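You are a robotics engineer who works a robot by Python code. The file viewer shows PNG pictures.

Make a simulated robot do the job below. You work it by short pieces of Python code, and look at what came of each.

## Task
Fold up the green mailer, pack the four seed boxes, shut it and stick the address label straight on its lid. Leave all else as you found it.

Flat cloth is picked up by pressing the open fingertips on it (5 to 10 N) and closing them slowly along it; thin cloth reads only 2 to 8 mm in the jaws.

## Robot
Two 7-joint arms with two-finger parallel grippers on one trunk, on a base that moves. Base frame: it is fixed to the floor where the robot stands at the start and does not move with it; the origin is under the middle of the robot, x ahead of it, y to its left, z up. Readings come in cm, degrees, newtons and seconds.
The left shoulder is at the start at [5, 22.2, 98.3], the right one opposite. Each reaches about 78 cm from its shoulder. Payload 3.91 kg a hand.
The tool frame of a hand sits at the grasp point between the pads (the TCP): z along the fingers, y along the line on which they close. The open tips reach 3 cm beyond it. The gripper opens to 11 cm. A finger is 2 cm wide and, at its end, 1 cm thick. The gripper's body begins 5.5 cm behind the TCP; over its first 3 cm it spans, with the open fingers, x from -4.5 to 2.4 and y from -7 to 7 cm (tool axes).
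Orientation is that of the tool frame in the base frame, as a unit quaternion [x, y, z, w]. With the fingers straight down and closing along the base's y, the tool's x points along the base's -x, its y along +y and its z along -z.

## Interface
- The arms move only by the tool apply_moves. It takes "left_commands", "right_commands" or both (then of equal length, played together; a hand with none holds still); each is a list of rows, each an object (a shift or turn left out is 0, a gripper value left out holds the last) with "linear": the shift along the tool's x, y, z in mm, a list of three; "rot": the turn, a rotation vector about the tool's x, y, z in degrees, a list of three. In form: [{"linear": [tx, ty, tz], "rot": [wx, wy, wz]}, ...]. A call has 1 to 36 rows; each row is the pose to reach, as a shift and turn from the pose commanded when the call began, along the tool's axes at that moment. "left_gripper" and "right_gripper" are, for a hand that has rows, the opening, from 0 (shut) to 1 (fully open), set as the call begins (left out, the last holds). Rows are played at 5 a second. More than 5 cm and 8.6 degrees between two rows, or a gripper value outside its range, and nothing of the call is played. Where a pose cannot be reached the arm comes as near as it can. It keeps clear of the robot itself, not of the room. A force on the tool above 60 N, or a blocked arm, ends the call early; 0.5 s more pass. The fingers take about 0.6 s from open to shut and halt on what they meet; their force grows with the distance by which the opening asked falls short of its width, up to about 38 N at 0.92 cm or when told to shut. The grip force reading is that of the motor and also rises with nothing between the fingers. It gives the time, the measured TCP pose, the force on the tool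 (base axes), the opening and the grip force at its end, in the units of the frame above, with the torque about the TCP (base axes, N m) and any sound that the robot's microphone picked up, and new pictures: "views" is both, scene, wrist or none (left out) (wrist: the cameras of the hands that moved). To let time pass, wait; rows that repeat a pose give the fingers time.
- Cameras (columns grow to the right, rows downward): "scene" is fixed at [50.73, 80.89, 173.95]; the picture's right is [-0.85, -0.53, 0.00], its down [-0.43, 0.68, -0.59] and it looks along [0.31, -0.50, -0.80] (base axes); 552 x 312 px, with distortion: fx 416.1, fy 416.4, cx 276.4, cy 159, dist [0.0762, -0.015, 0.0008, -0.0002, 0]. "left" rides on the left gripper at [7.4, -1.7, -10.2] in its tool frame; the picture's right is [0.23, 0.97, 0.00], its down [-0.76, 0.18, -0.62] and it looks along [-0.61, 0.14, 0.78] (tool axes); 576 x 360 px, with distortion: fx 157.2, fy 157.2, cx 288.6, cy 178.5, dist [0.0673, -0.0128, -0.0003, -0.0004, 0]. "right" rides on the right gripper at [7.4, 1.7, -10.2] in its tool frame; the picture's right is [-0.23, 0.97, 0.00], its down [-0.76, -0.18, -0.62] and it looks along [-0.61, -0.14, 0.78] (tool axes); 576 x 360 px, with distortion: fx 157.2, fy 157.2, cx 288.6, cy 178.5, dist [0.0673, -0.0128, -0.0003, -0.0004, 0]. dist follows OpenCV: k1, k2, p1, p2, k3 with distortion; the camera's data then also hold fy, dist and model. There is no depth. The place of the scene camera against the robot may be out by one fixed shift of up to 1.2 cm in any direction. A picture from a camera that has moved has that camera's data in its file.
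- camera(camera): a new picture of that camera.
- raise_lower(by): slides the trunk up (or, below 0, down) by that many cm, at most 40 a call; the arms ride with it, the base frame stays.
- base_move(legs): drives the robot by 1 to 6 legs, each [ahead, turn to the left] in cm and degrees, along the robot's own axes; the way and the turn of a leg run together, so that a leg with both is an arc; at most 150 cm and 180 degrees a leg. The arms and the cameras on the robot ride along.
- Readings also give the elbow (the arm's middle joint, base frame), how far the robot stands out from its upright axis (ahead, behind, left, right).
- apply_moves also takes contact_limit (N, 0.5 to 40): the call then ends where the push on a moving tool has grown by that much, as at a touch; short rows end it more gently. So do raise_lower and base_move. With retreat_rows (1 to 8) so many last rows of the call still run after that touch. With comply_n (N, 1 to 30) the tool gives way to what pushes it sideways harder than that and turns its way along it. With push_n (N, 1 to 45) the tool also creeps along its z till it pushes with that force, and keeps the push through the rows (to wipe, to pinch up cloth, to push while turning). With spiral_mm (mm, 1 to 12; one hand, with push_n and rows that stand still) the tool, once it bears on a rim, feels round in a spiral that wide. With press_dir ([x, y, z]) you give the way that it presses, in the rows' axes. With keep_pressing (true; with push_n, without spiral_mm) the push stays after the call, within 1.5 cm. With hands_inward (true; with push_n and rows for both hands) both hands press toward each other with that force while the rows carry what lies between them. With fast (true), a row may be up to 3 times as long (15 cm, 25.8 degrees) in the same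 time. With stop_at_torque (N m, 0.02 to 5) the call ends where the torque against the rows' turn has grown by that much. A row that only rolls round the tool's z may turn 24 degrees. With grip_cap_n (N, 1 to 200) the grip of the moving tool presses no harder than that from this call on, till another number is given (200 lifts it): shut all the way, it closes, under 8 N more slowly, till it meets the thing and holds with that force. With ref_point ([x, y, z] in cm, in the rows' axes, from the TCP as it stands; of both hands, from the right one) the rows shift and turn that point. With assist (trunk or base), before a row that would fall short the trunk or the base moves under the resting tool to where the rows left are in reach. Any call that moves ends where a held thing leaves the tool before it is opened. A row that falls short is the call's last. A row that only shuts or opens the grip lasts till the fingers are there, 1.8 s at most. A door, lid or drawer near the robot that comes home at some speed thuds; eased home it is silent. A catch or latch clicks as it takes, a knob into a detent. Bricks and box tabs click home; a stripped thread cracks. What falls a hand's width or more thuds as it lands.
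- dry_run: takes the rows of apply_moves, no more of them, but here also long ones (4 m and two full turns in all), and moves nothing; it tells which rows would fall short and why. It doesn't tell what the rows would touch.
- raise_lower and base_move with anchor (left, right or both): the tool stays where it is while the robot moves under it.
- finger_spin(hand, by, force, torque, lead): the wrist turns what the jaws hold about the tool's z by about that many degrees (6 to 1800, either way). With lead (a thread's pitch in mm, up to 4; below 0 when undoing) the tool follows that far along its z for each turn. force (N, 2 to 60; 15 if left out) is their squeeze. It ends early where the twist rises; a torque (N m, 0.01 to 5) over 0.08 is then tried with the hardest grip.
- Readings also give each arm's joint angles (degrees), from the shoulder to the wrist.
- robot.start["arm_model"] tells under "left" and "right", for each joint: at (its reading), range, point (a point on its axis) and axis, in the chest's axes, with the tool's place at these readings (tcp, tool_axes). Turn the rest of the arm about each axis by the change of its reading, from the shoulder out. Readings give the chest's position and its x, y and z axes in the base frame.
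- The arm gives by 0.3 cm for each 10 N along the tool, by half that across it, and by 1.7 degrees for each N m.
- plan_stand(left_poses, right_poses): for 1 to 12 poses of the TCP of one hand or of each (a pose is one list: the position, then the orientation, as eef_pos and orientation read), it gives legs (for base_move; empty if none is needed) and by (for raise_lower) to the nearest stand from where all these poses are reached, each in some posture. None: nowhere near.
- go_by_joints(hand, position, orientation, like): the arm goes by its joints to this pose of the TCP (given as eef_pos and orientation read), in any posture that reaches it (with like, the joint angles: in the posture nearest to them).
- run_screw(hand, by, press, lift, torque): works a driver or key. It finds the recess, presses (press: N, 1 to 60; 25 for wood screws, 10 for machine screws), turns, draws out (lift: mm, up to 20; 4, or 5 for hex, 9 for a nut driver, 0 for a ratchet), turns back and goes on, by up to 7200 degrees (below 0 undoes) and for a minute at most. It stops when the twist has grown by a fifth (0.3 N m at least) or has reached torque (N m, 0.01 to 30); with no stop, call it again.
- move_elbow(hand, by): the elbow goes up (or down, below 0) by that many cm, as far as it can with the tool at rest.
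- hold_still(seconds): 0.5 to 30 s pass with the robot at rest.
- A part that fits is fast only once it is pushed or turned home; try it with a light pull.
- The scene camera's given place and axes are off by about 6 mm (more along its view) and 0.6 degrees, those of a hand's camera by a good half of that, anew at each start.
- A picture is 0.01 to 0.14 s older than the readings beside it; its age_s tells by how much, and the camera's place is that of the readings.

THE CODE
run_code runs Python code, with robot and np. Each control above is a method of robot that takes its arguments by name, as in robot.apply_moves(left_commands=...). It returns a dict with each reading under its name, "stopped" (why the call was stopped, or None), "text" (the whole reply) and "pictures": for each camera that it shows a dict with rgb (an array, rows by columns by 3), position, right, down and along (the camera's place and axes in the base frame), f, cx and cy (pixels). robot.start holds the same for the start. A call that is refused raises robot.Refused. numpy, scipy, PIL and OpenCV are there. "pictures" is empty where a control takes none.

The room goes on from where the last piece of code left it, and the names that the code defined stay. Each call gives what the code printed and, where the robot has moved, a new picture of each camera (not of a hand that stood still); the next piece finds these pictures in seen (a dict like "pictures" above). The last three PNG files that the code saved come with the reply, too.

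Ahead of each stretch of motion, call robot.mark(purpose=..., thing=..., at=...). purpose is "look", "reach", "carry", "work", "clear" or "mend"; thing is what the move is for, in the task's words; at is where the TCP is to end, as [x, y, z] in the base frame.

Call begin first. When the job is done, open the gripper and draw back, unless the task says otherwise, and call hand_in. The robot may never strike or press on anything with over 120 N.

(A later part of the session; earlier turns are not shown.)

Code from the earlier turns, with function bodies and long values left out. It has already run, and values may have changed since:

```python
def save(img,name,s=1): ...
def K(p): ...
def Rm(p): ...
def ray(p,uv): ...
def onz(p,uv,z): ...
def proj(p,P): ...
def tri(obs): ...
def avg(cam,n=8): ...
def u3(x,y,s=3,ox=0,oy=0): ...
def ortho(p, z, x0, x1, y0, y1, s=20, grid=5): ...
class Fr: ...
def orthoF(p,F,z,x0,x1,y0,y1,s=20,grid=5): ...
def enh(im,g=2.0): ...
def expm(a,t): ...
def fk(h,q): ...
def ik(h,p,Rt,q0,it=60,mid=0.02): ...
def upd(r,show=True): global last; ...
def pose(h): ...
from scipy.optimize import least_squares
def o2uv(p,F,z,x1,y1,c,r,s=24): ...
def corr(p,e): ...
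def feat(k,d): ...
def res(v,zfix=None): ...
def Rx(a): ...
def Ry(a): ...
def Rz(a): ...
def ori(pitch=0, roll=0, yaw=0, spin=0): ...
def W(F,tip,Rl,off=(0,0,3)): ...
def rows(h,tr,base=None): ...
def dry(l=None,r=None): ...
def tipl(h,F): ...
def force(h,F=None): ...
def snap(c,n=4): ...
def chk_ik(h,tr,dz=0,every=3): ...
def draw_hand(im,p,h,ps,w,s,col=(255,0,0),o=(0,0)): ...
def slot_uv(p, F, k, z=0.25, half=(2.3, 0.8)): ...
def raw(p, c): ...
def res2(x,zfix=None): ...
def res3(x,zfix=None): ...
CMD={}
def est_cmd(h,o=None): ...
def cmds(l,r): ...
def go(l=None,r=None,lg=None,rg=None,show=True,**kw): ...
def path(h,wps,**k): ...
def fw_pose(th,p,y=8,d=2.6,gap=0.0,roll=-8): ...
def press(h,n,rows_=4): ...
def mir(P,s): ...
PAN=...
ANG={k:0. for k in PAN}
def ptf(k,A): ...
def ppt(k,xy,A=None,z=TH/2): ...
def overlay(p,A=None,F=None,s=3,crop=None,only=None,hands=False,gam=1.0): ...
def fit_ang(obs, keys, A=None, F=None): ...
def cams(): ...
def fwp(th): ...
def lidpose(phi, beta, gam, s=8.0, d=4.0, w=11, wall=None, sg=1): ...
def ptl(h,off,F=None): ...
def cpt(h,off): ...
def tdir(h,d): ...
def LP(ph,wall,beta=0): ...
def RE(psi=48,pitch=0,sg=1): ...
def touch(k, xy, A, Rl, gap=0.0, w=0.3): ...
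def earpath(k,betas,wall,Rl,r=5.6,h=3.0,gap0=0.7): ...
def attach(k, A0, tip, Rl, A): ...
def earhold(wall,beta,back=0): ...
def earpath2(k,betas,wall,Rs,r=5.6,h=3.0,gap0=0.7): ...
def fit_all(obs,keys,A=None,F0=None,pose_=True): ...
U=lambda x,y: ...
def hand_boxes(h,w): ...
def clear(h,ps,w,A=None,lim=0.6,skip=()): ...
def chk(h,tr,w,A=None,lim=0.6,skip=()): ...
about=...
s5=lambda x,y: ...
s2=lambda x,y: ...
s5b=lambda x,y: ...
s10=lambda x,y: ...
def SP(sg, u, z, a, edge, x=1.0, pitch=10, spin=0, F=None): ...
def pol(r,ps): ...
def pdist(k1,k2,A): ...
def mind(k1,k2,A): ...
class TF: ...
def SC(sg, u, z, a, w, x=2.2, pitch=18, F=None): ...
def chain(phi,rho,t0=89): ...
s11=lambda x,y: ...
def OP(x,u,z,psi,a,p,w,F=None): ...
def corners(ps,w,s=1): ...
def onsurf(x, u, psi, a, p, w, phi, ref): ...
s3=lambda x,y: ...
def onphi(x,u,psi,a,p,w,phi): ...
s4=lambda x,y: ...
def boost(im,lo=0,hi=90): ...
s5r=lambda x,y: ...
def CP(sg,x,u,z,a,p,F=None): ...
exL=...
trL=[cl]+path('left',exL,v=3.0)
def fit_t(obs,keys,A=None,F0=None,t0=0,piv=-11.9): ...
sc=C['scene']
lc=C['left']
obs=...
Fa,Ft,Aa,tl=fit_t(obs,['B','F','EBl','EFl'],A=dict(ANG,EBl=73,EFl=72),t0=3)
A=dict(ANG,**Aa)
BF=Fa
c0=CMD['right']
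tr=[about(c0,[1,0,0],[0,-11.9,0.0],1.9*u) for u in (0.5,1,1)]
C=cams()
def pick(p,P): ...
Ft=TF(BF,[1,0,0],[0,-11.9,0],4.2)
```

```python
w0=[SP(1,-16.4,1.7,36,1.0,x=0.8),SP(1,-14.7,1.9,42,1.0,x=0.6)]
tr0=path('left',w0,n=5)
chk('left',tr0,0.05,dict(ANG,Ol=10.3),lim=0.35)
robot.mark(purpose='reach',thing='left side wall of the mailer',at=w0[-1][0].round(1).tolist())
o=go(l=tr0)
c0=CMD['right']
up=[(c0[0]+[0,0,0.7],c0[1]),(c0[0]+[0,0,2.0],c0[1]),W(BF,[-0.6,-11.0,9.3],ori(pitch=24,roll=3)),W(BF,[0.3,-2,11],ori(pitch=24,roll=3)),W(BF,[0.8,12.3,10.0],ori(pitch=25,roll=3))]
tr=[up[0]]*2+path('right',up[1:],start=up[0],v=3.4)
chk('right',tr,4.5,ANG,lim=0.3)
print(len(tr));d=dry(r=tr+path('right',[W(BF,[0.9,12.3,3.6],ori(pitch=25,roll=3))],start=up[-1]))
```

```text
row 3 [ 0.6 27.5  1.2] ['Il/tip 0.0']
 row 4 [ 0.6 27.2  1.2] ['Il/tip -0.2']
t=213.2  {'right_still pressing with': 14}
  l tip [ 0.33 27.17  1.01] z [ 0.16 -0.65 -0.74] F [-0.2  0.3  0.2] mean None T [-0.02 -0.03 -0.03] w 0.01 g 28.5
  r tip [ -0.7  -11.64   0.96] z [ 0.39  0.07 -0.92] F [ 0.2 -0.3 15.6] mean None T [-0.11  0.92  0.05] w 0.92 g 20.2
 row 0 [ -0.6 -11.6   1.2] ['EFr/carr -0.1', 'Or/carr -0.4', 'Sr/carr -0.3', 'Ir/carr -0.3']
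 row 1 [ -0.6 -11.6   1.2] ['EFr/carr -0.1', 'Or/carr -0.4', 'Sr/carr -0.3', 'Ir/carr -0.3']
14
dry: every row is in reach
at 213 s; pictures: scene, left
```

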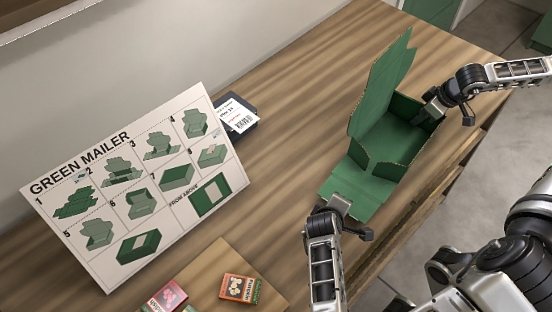

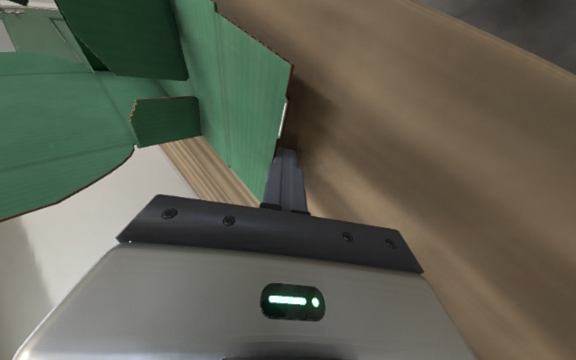

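```python
up[3]=W(BF,[0.3,-2,11.5],ori(pitch=24,roll=3));up[4]=W(BF,[0.8,12.3,10.5],ori(pitch=25,roll=3))
tr=[up[0]]*2+path('right',up[1:],start=up[0],v=3.4)
robot.mark(purpose='reach',thing='left ears of the mailer',at=up[-1][0].round(1).tolist())
o=go(r=tr,rg=5,grip_cap_n=200)
C=cams()
Ft=TF(BF,[1,0,0],[0,-11.9,0],3.5)
A=dict(ANG,Ol=3,B=87)
save(overlay(C['scene'],A,Ft,s=5,crop=(280,20,500,240)),'s.png')
save(overlay(C['right'],A,Ft,s=2),'r.png')
save(overlay(C['left'],A,Ft,s=3,crop=(30,0,380,240)),'l.png')
```

```text
t=217.1  
  l tip [ 0.4  27.14  1.08] z [ 0.16 -0.65 -0.74] F [-0.2  0.5 -0.9] mean None T [ 0.01 -0.03 -0.05] w 0.01 g 29.5
  ! right off target by [-0.44 -0.12  0.03] 1.0
  r tip [ 0.4  12.2  10.56] z [ 0.44  0.05 -0.9 ] F [0.2 0.3 0.1] mean None T [-0.   -0.05 -0.01] w 4.96 g 0.1
at 217 s; pictures: scene, right, s.png, r.png, l.png
```

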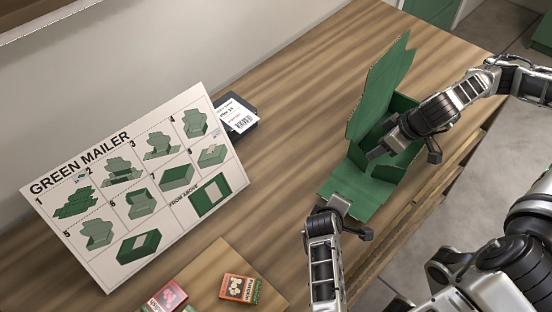

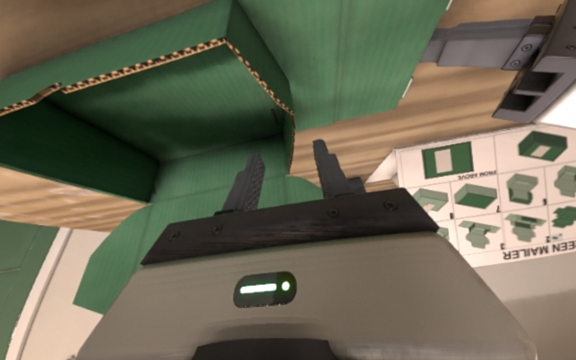

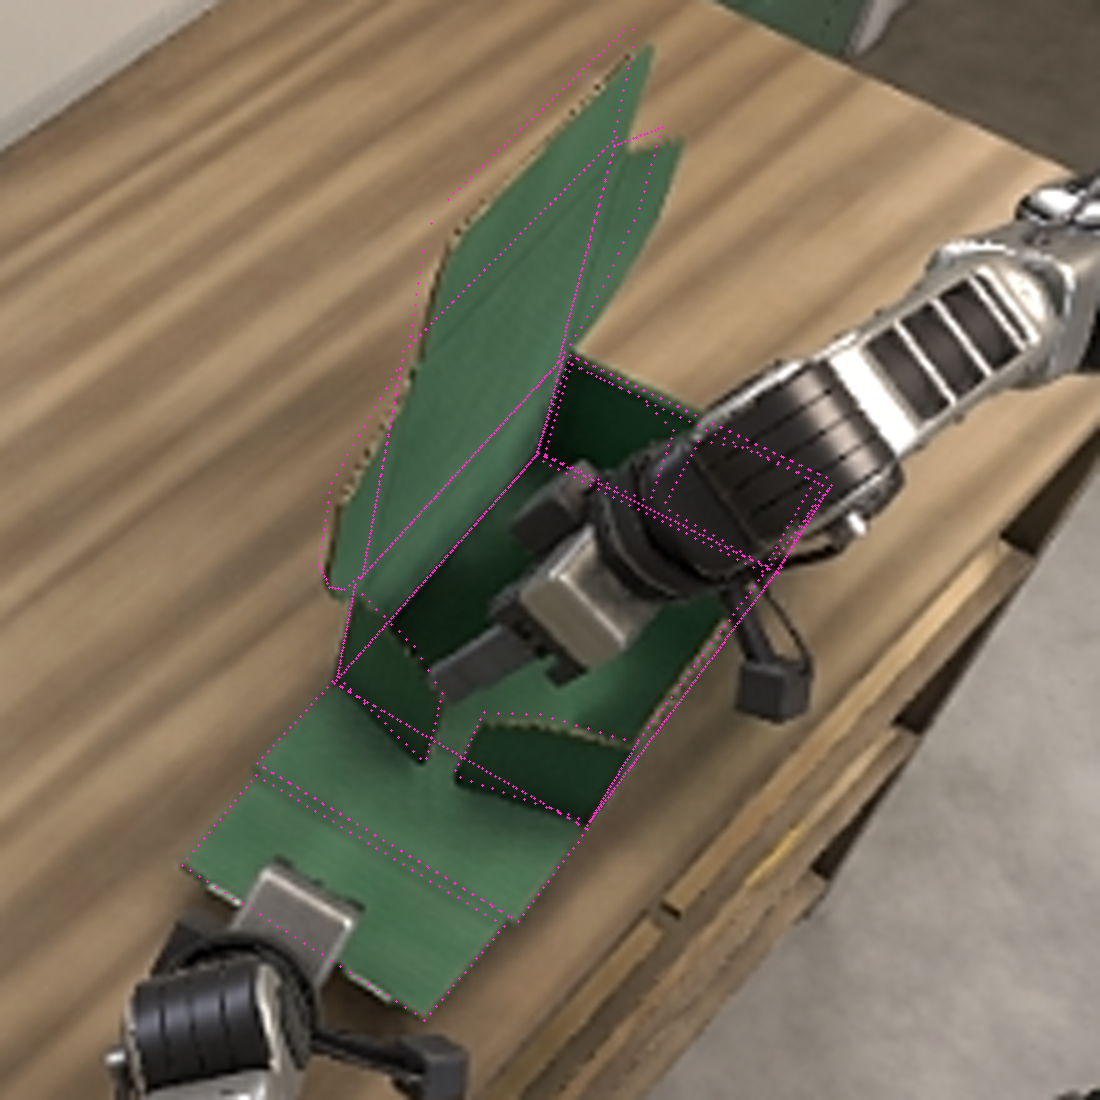

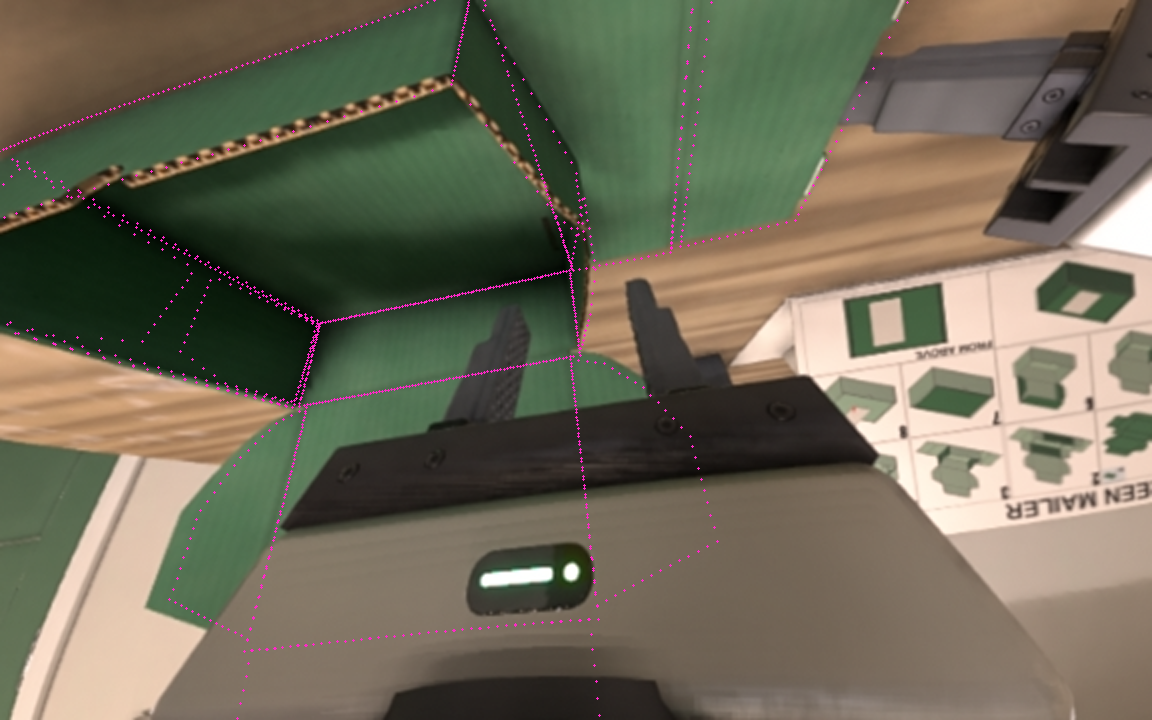

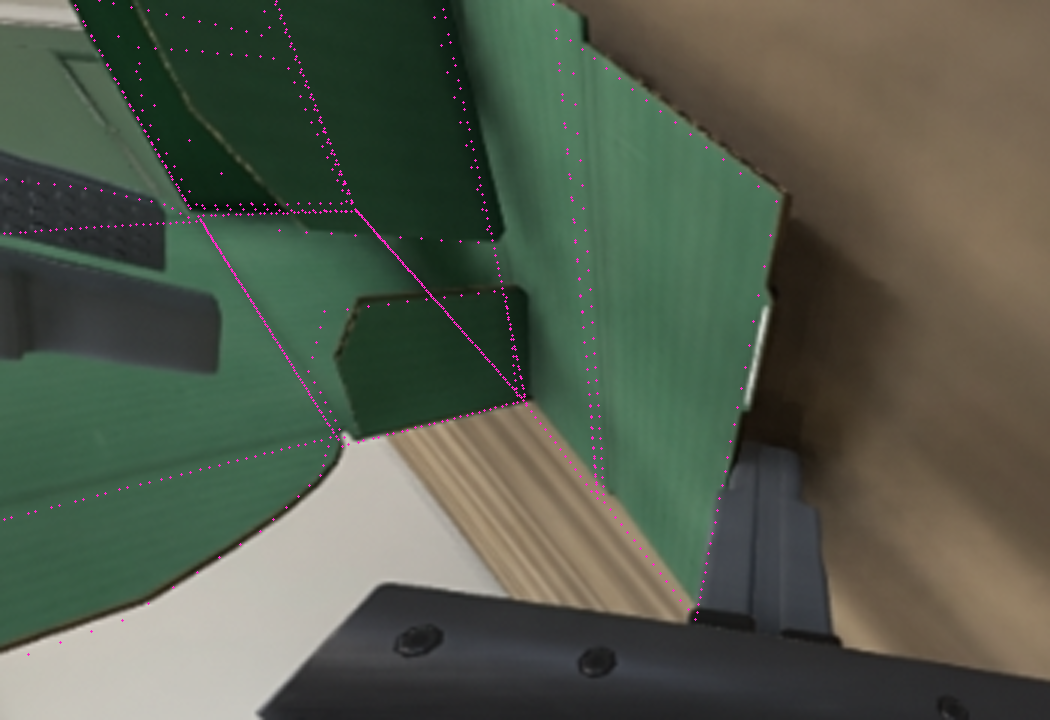

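```python
p1=W(BF,[0.85,12.2,4.1],ori(pitch=25,roll=3))
p2=W(BF,[0.85,11.3,4.1],ori(pitch=25,roll=3))
robot.mark(purpose='reach',thing='left ears of the mailer',at=p2[0].round(1).tolist())
o=go(r=path('right',[p1],n=4))
o=go(r=path('right',[p2],n=2)+[p2]*2,rg=0,grip_cap_n=25)
p3=W(BF,[0.85,11.5,2.9],ori(pitch=25,roll=0))
robot.mark(purpose='work',thing='green mailer (hold it down, ears in)',at=p3[0].round(1).tolist())
o=go(r=path('right',[p3],n=4)+[p3]*2,push_n=6,press_dir=tdir('right',[0,0,-1]),keep_pressing=True)
C=cams()
ANG.update(Ol=9,Il=3,B=89,EBl=90,EFl=90)
save(overlay(C['scene'],ANG,BF,s=5,crop=(280,20,500,240)),'s.png')
save(overlay(C['left'],ANG,BF,s=3,crop=(30,0,380,240)),'l.png')
```

```text
t=218.4  
  l tip [ 0.4  27.14  1.08] z [ 0.16 -0.65 -0.74] F [-0.4  1.5  0.3] mean None T [ 0.01 -0.06  0.  ] w 0.01 g 29.4
  r tip [ 0.96 12.26  4.01] z [ 0.43  0.05 -0.9 ] F [ 0.7 -0.  -0.4] mean None T [-0.01  0.01  0.01] w 4.96 g 0.1
t=219.7  
  l tip [ 0.4  27.14  1.09] z [ 0.16 -0.65 -0.74] F [-0.5  0.4 -0.5] mean [ 0.01  0.2  -0.34] T [-0.02 -0.02  0.01] w 0.01 g 29.1
  r tip [ 0.89 11.35  4.09] z [ 0.43  0.05 -0.9 ] F [ 0.6 -0.  -0.2] mean [0.08 0.31 0.06] T [-0.02  0.03 -0.03] w 1.52 g 0.0
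t=221.0  {'right_still pressing with': 6}
  l tip [ 0.37 27.13  1.07] z [ 0.16 -0.65 -0.74] F [-0.   0.1  0. ] mean [-0.02 -0.18  0.35] T [0.02 0.01 0.  ] w 0.01 g 28.7
  r tip [ 0.92 11.46  4.  ] z [ 0.43 -0.   -0.9 ] F [ 0.6 -1.3  6.6] mean [-1.24 -0.98  8.85] T [ 0.   -0.01  0.04] w 0.28 g 23.9
at 221 s; pictures: scene, right, s.png, l.png
```

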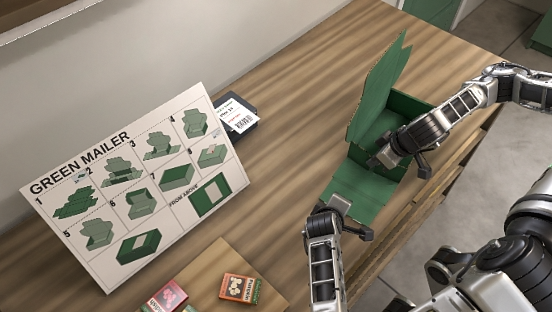

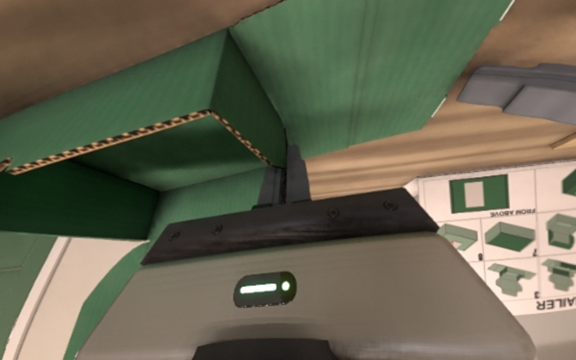

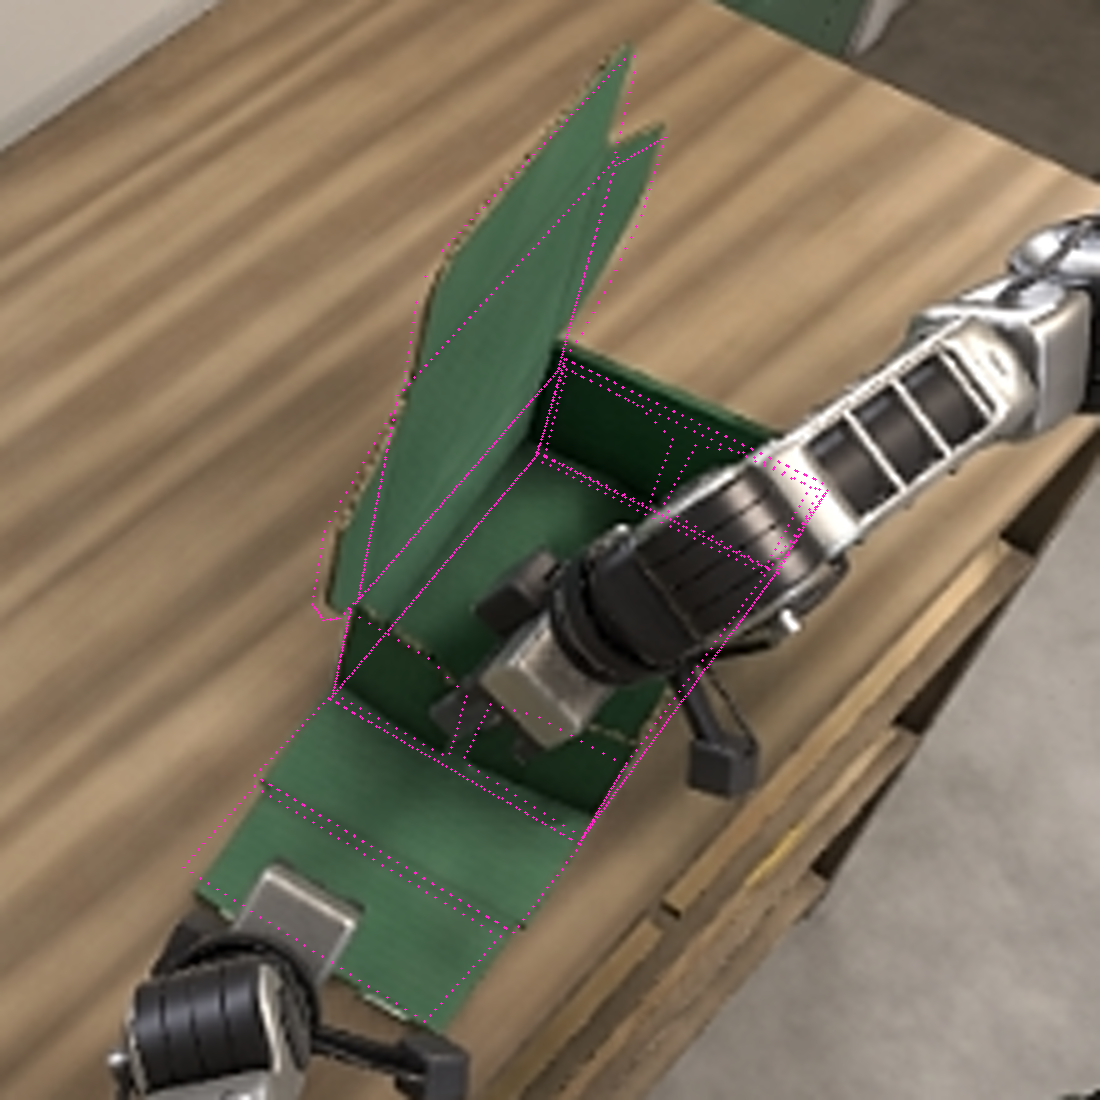

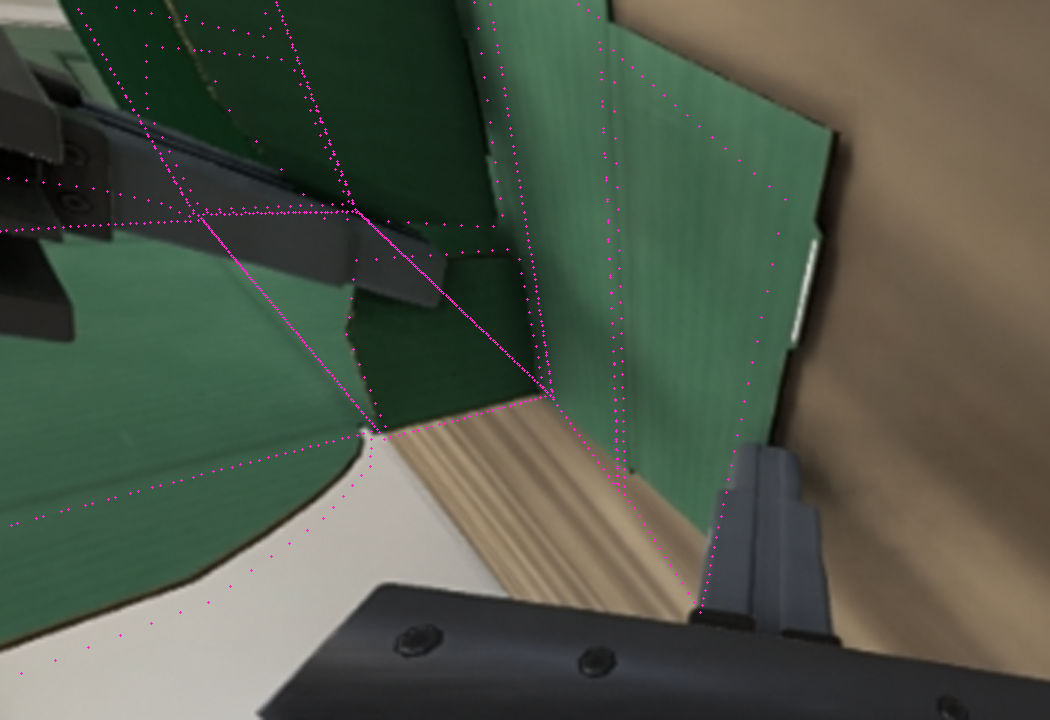

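```python
sc=C['scene'];lc=C['left'];rc=C['right'];s3l=lambda x,y:u3(x,y,3,30,0)
obs=[(sc,'Il',(7.07,27.73),s5b(194,889)),(sc,'Il',(-7.07,27.73),s5b(441,1029)),(sc,'Or',(7.8,-19.5),s5b(562,338)),(sc,'base',(-7.8,11.6),s5b(598,818)),(sc,'Ol',(-7.8,19.5),s5b(526,928)),
(sc,'F',(-15.36,11.5),s5b(640,738)),(sc,'B',(15.3,11.5),s5b(355,603)),
(lc,'Il',(-7.07,27.73),s3l(836,131)),(lc,'Ol',(7.8,19.5),s3l(634,473)),(lc,'base',(7.75,11.65),s3l(545,396)),(lc,'EBl',(15.1,11.5),s3l(380,430)),
(rc,'F',(-15.36,11.5),(211,112)),(rc,'base',(-7.7,11.6),(229,29)),(rc,'Il',(7.07,27.73),(424,128))]
Fa,Ft,Aa,tl=fit_t(obs,['B','F'],A=dict(ANG,Ol=0,Il=0),t0=0)
A=dict(ANG,Ol=0,Il=0,**Aa)
print(tipl('right',Fa),Fa.R.T@pose('right')[1],[ptl('left',(x,y,3),Fa).round(2) for x in(-1,1) for y in(-1,1)])
save(overlay(rc,A,Ft,s=4,crop=(190,20,480,230),gam=0.7),'r.png')
```

```text
pose [ 0.86 -0.86  3.29  0.48] {'B': 91.0, 'F': 86.3} res [-0.2  1.7 -0.4  1.9 -3.1  1.1 -1.4  0.7 -0.1 -0.1 -0.8  0.4  0.4 -0.3  1.3  0.5 -1.3  0.7 -0.2  0.2 -0.4  0.3 -2.   1.7  1.9 -1.7 -2.  -0.6]
[ 0.77 12.3   4.  ] [[-0.9   0.06  0.43]
 [ 0.05  1.   -0.02]
 [-0.43  0.   -0.9 ]] [array([ 2.07, 27.27,  1.85]), array([ 2.15, 28.77,  0.53]), array([ 0.09, 27.17,  1.62]), array([ 0.16, 28.66,  0.29])]
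at 221 s; pictures: r.png
```

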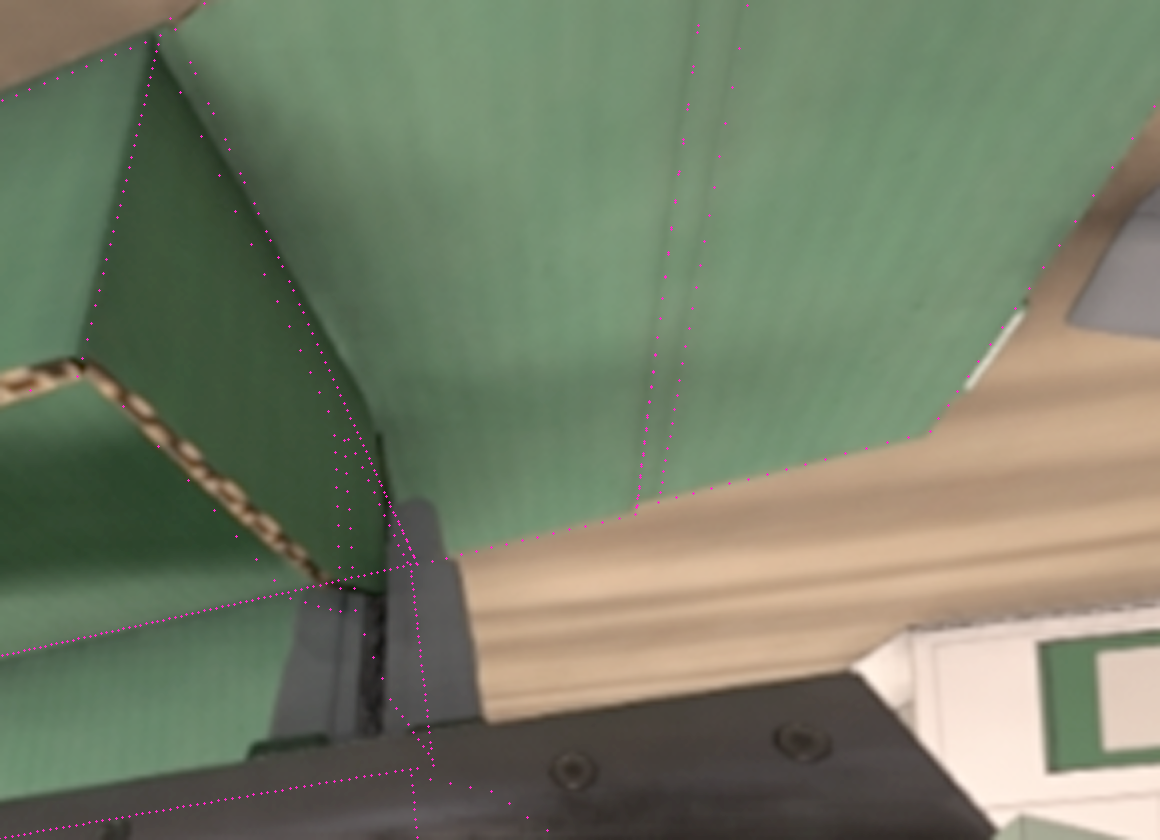

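```python
c0=CMD['right'];pr=pose('right')
a1=(pr[0]+BF.R@[0,-0.6,0.1],pr[1]);a2=(pr[0]+BF.R@[0,-1.7,0.45],pr[1])
a3=about((pr[0]+BF.R@[0,-1.7,0],pr[1]),[1,0,0],[0,-13.6,0],4.4)
tr=path('right',[a1,a2,a3],n=7)
robot.mark(purpose='mend',thing='green mailer (tip its left edge up again)',at=a3[0].round(1).tolist())
o=go(r=tr,grip_cap_n=200,rg=0)
C=cams()
o_=BF.w([0,-1.7,0]);Fb=Fr(o_[0],o_[1],BF.a);Ft=TF(Fb,[1,0,0],[0,-11.9,0],4.4)
ANG.update(Ol=0,Il=0,B=90,F=86)
save(overlay(C['scene'],ANG,Ft,s=5,crop=(280,20,500,240)),'s.png')
save(overlay(C['left'],ANG,Ft,s=3,crop=(30,0,380,240)),'l.png')
save(overlay(C['right'],ANG,Ft,s=4,crop=(190,20,480,230),gam=0.7),'r.png')
```

```text
t=222.9  
  l tip [ 0.4  27.14  1.08] z [ 0.16 -0.65 -0.74] F [-0.3 -0.2 -0.9] mean None T [ 0.01 -0.01  0.01] w 0.01 g 28.8
  r tip [0.84 9.47 5.73] z [ 0.42  0.07 -0.9 ] F [-0.2  0.2 -1. ] mean None T [ 0.04 -0.02  0.05] w 0.22 g 37.9
at 223 s; pictures: scene, right, s.png, l.png, r.png
```

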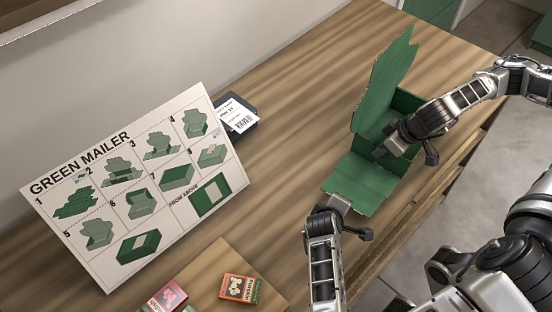

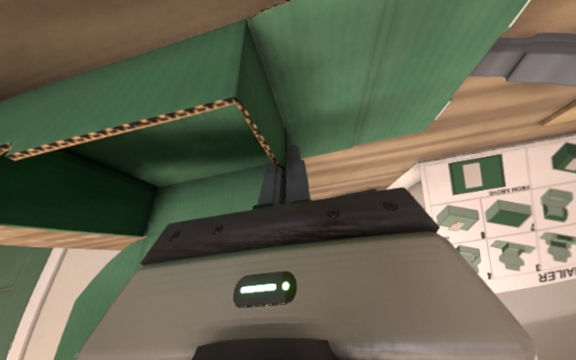

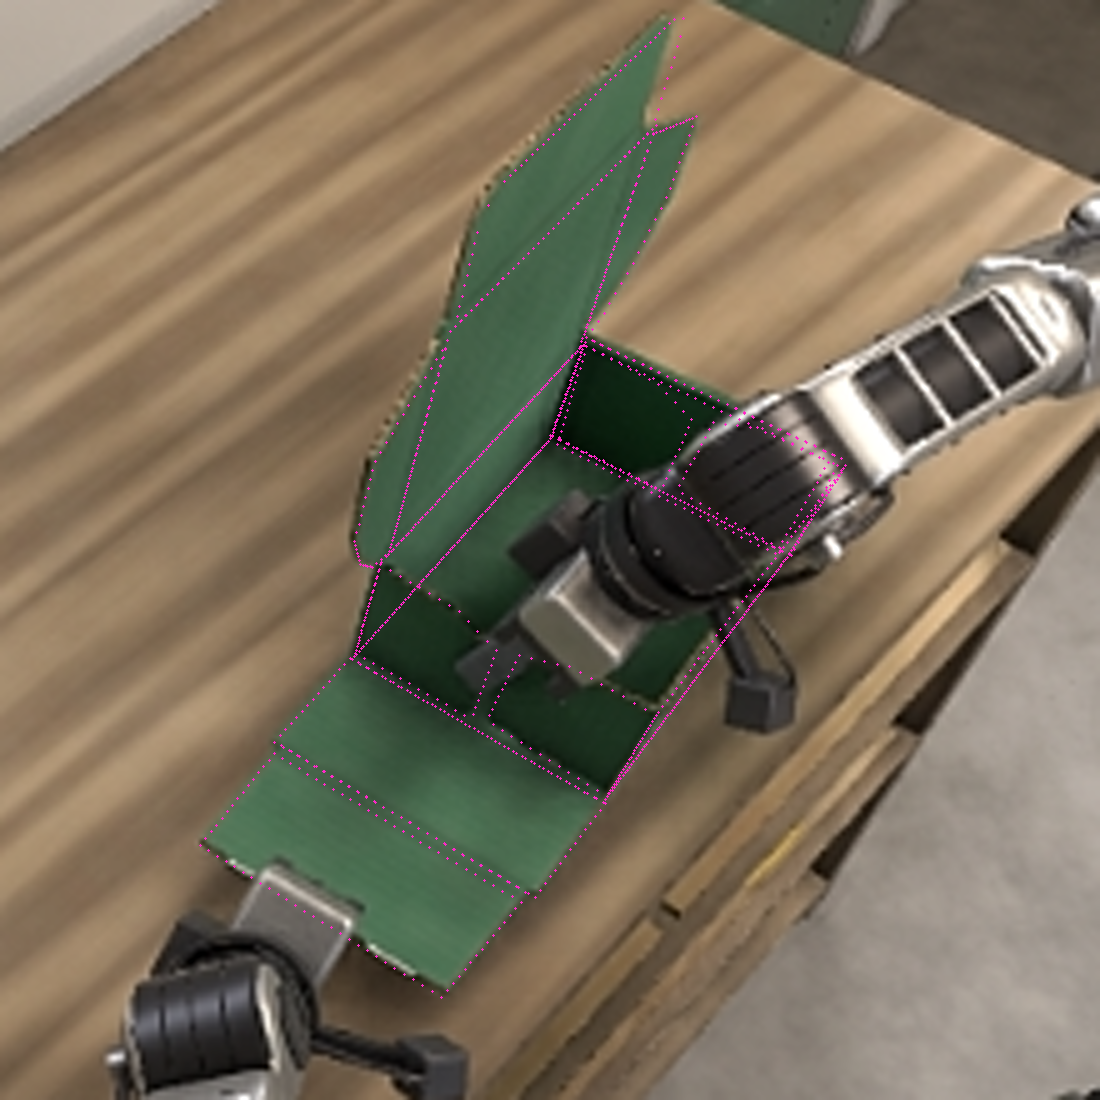

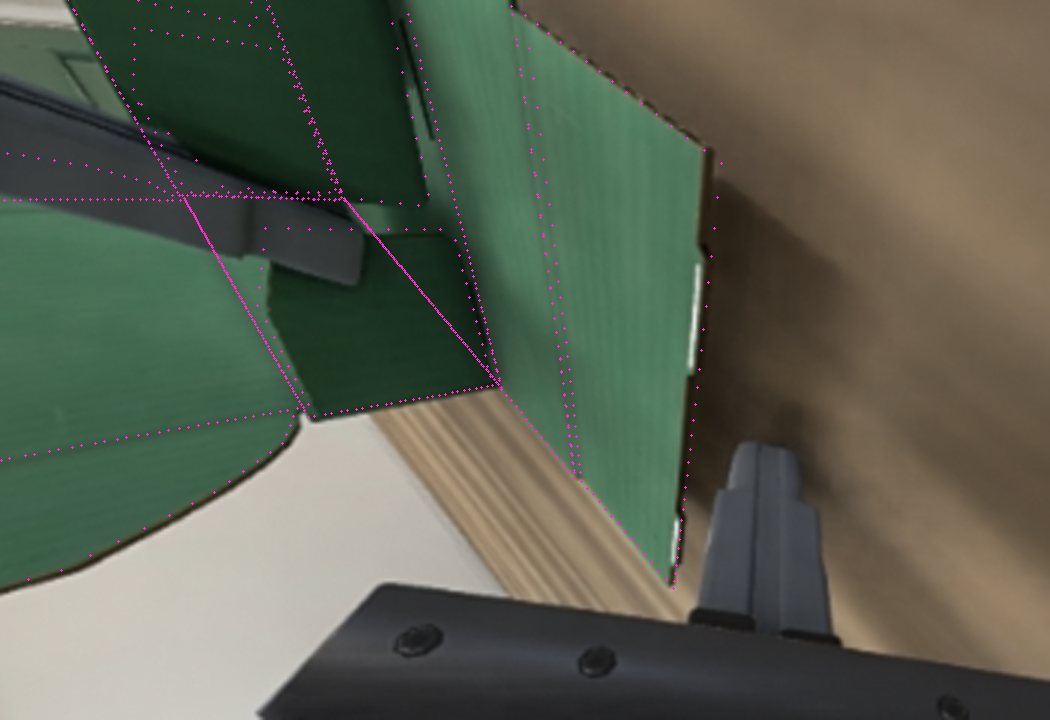

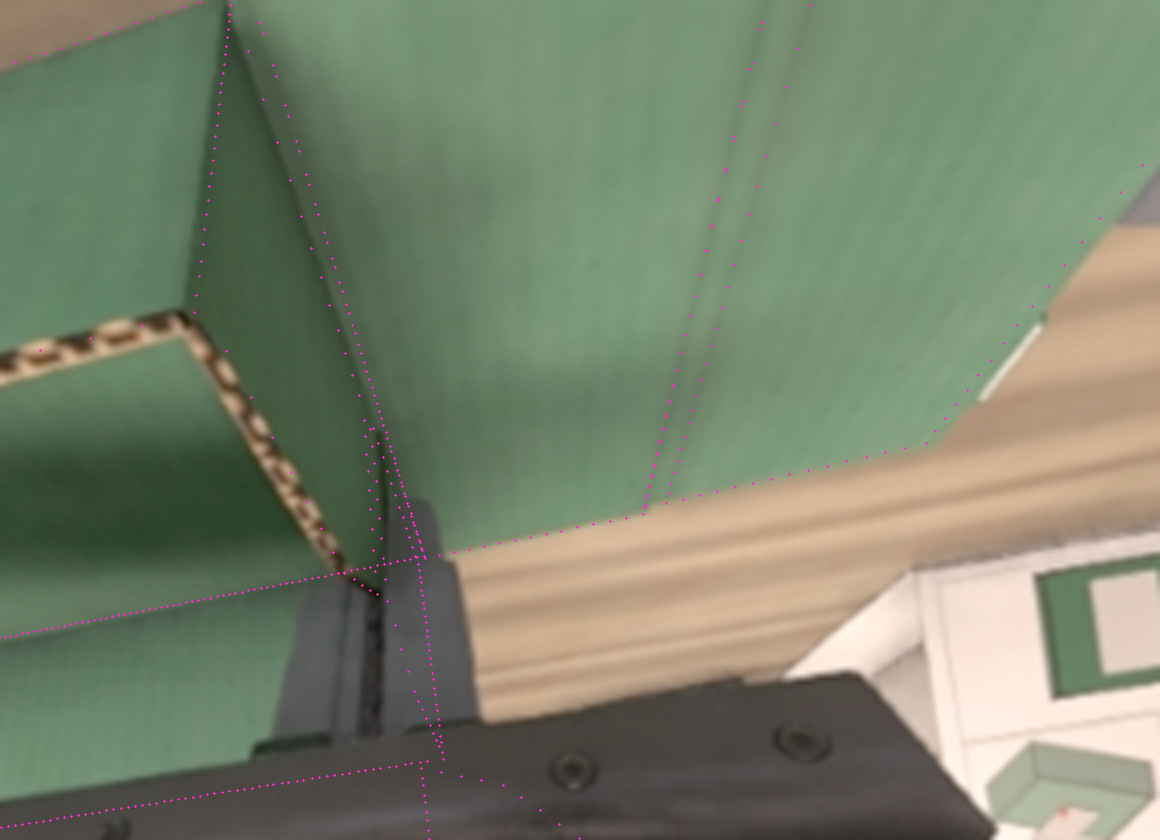

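```python
BF=Fb
psA=[(15.0,7.5),(14.6,13),(13.6,24),(12.2,37),(10.9,48),(10.2,56)]
wA=[SP(1,*pol(r,p),a,1.0,x=x,pitch=pt) for (r,p),a,x,pt in zip(psA,[42,44,46,47,47,46],[0.4,0.3,0.2,0,0,0],[10,11,13,15,17,18])]
tA0=path('left',wA[:1],n=3,ease=False);tA1=path('left',wA[1:],start=wA[0],v=1.5)
c0=CMD['right']
cr=lambda s:(lambda q:(q[0]-[0,0,0.2*s],q[1]))(about(c0,[1,0,0],[0,-11.9,0],-4.4*s))
tR=[c0]*3+[cr(min(1,(i+1)/4)) for i in range(len(tA1))]
print(clear('right',tR[-1],0.3,dict(ANG,Ol=52,Sl=10,Il=12),lim=1.5),clear('left',wA[-1],0.05,dict(ANG,Ol=52,Sl=10,Il=12),lim=1.5))
d=dry(l=tA0+tA1,r=tR)
if 'every row' in d['text']:
    robot.mark(purpose='work',thing='left side wall of the mailer',at=wA[-1][0].round(1).tolist())
    o=go(l=tA0+tA1,r=tR)
    C=cams();ANG.update(Ol=50,Sl=10,Il=12)
    save(overlay(C['scene'],ANG,BF,s=5,crop=(280,20,500,240)),'s.png')
    save(overlay(C['left'],ANG,BF,s=3,crop=(100,0,450,240)),'l.png')
    save(overlay(C['right'],ANG,BF,s=4,crop=(190,0,480,230),gam=0.7),'r.png')
```

```text
['EFl/fin 0.0', 'EBl/fin 0.0', 'Ol/tip 1.2', 'Il/carr 0.4'] ['Sl/tip 1.2', 'Il/tip -0.1']
dry: every row is in reach
t=225.8  
  l tip [-0.07 18.4   7.87] z [ 0.31 -0.68 -0.66] F [1.2 8.1 0.4] mean None T [ 0.12 -0.02  0.05] w 0.01 g 28.8
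  r tip [ 0.8  11.37  4.1 ] z [ 0.43  0.01 -0.9 ] F [-0.8 -7.5  7.5] mean None T [0.19 0.03 0.09] w 0.27 g 38.2
at 226 s; pictures: scene, right, left, s.png, l.png, r.png
```

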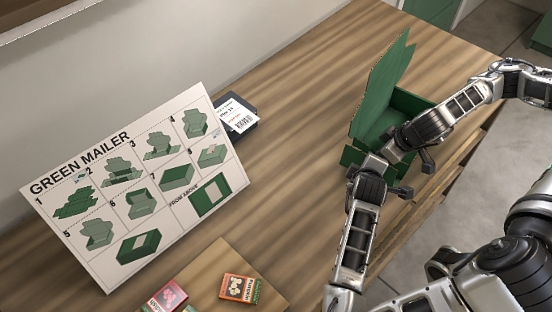

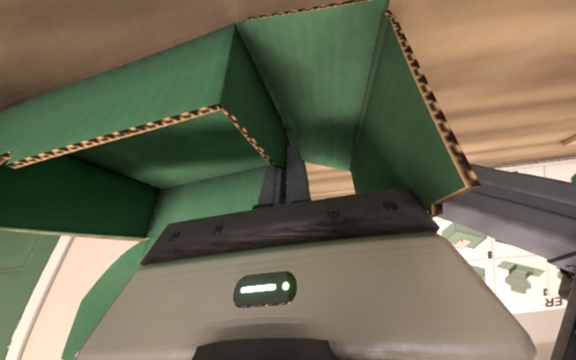

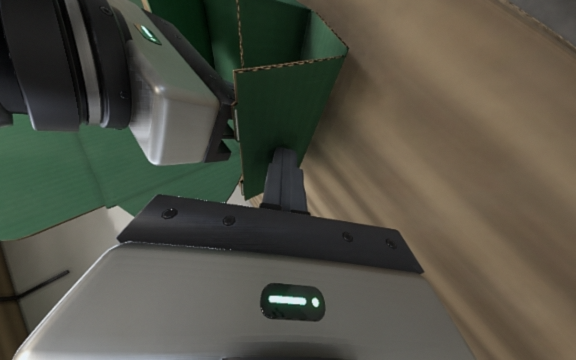

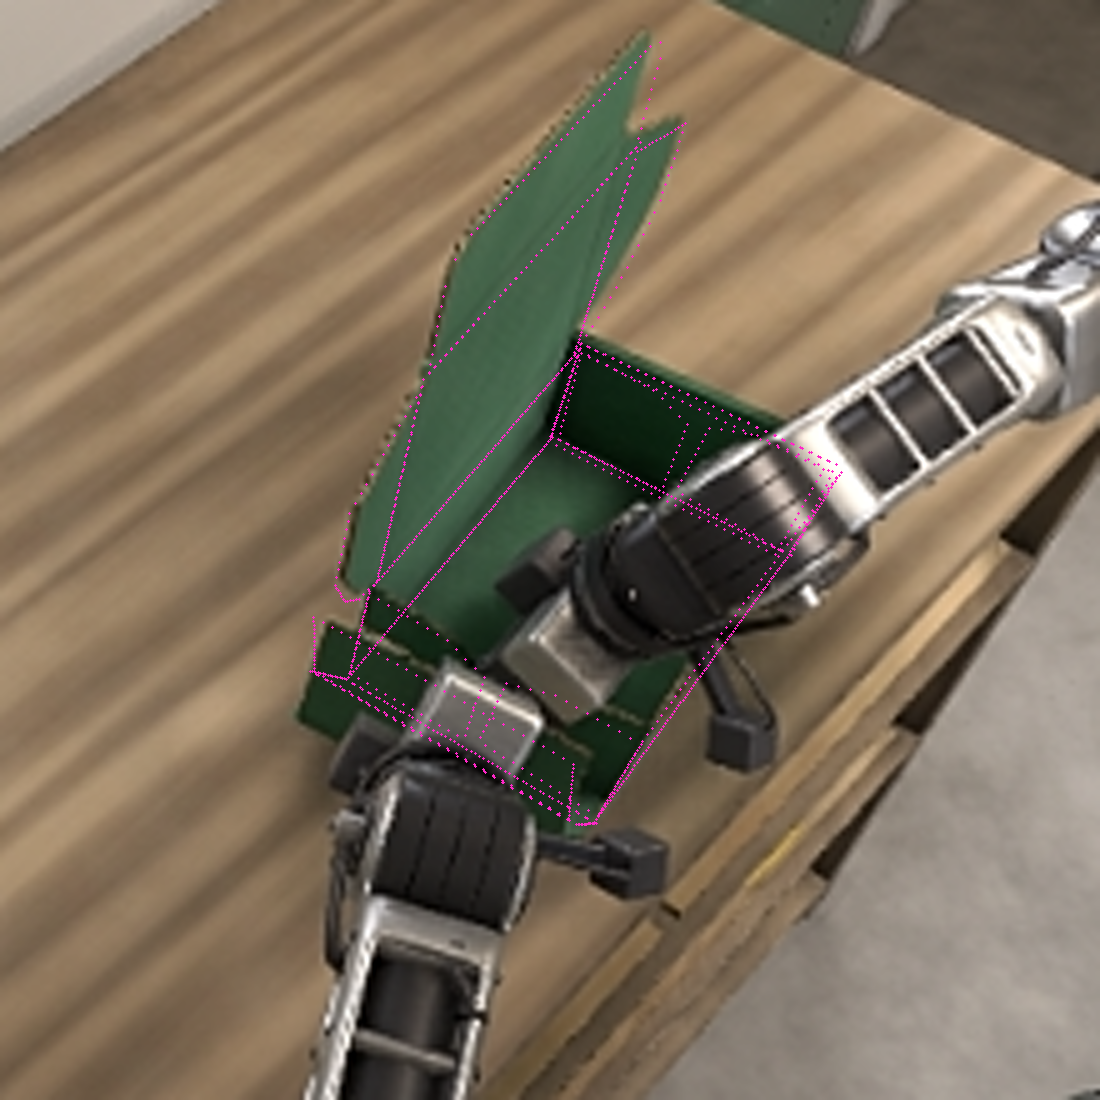

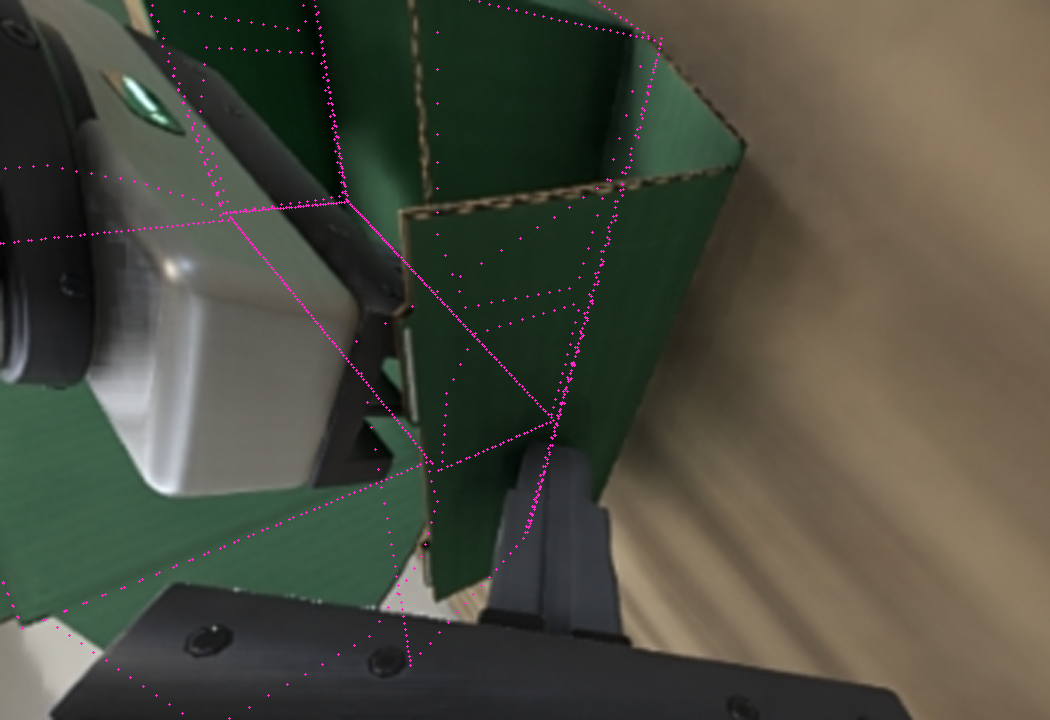

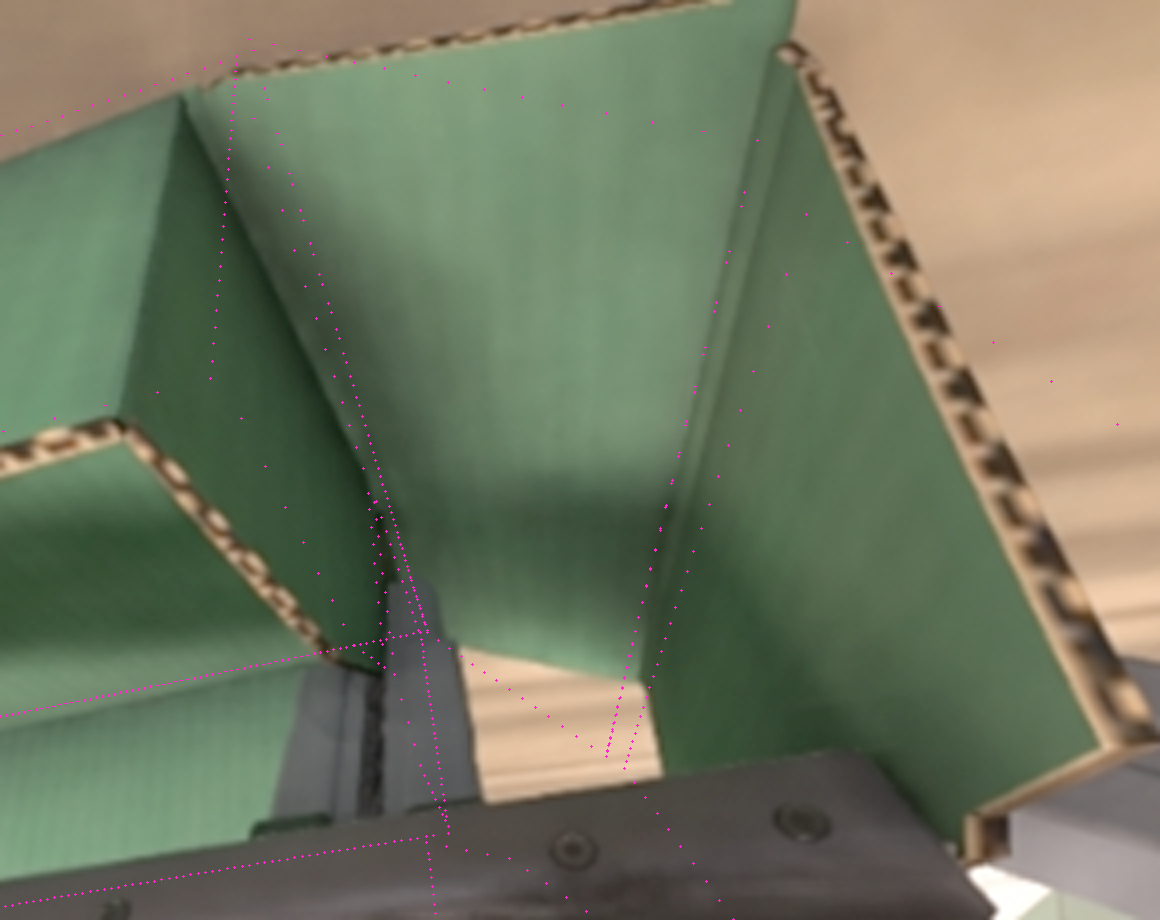

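```python
sc=C['scene'];lc=C['left'];rc=C['right'];s3l=lambda x,y:u3(x,y,3,100,0);s4r=lambda x,y:u3(x,y,4,190,0)
obs=[(sc,'Il',(7.07,27.73),s5b(327,620)),(sc,'Ol',(7.8,19.5),s5b(296,718)),(sc,'Or',(7.8,-19.5),s5b(582,327)),(sc,'F',(-15.36,11.5),s5b(650,722)),
(lc,'Il',(-7.07,27.73),s3l(402,213)),(lc,'Ol',(-7.8,19.5),s3l(744,148)),(lc,'Il',(7.07,27.73),s3l(434,597)),
(rc,'F',(-15.36,11.5),s4r(122,428)),(rc,'base',(-7.7,11.5),s4r(185,97)),(rc,'Ol',(7.8,19.5),s4r(637,684)),(rc,'Il',(-7.07,27.73),s4r(1125,745)),(rc,'Sl',(-7.4,19.6),s4r(785,45)),(rc,'F',[(-15.36,-11.5),(-15.36,11.5)],(100,136))]
Fa,Ft,Aa,tl=fit_t(obs,['Ol','Il','F'],A=dict(ANG,Ol=30,Sl=30,Il=40),t0=0)
A=dict(ANG,Sl=30,**Aa)
print(tipl('right',Fa),ptl('left',(0,-1,3),Fa))
save(overlay(rc,dict(A,EBl=83,EFl=83),Ft,s=4,crop=(190,0,480,230),gam=0.7),'r.png')
```

```text
pose [ 0.45 -0.65  1.6   0.41] {'Ol': 27.2, 'Il': 40.4, 'F': 85.7} res [ 0.6 -0.6 -1.  -1.  -1.9  1.1  0.   0.8 -2.8  2.6 -3.2  0.3 -2.   0.7 -0.9 -0.6 -0.1 -1.3 -0.5  0.6 -0.2 -2.9  1.3 -0.4  0.4  1.2]
[ 0.68 12.01  4.1 ] [-0.   18.37  8.59]
at 226 s; pictures: r.png
```

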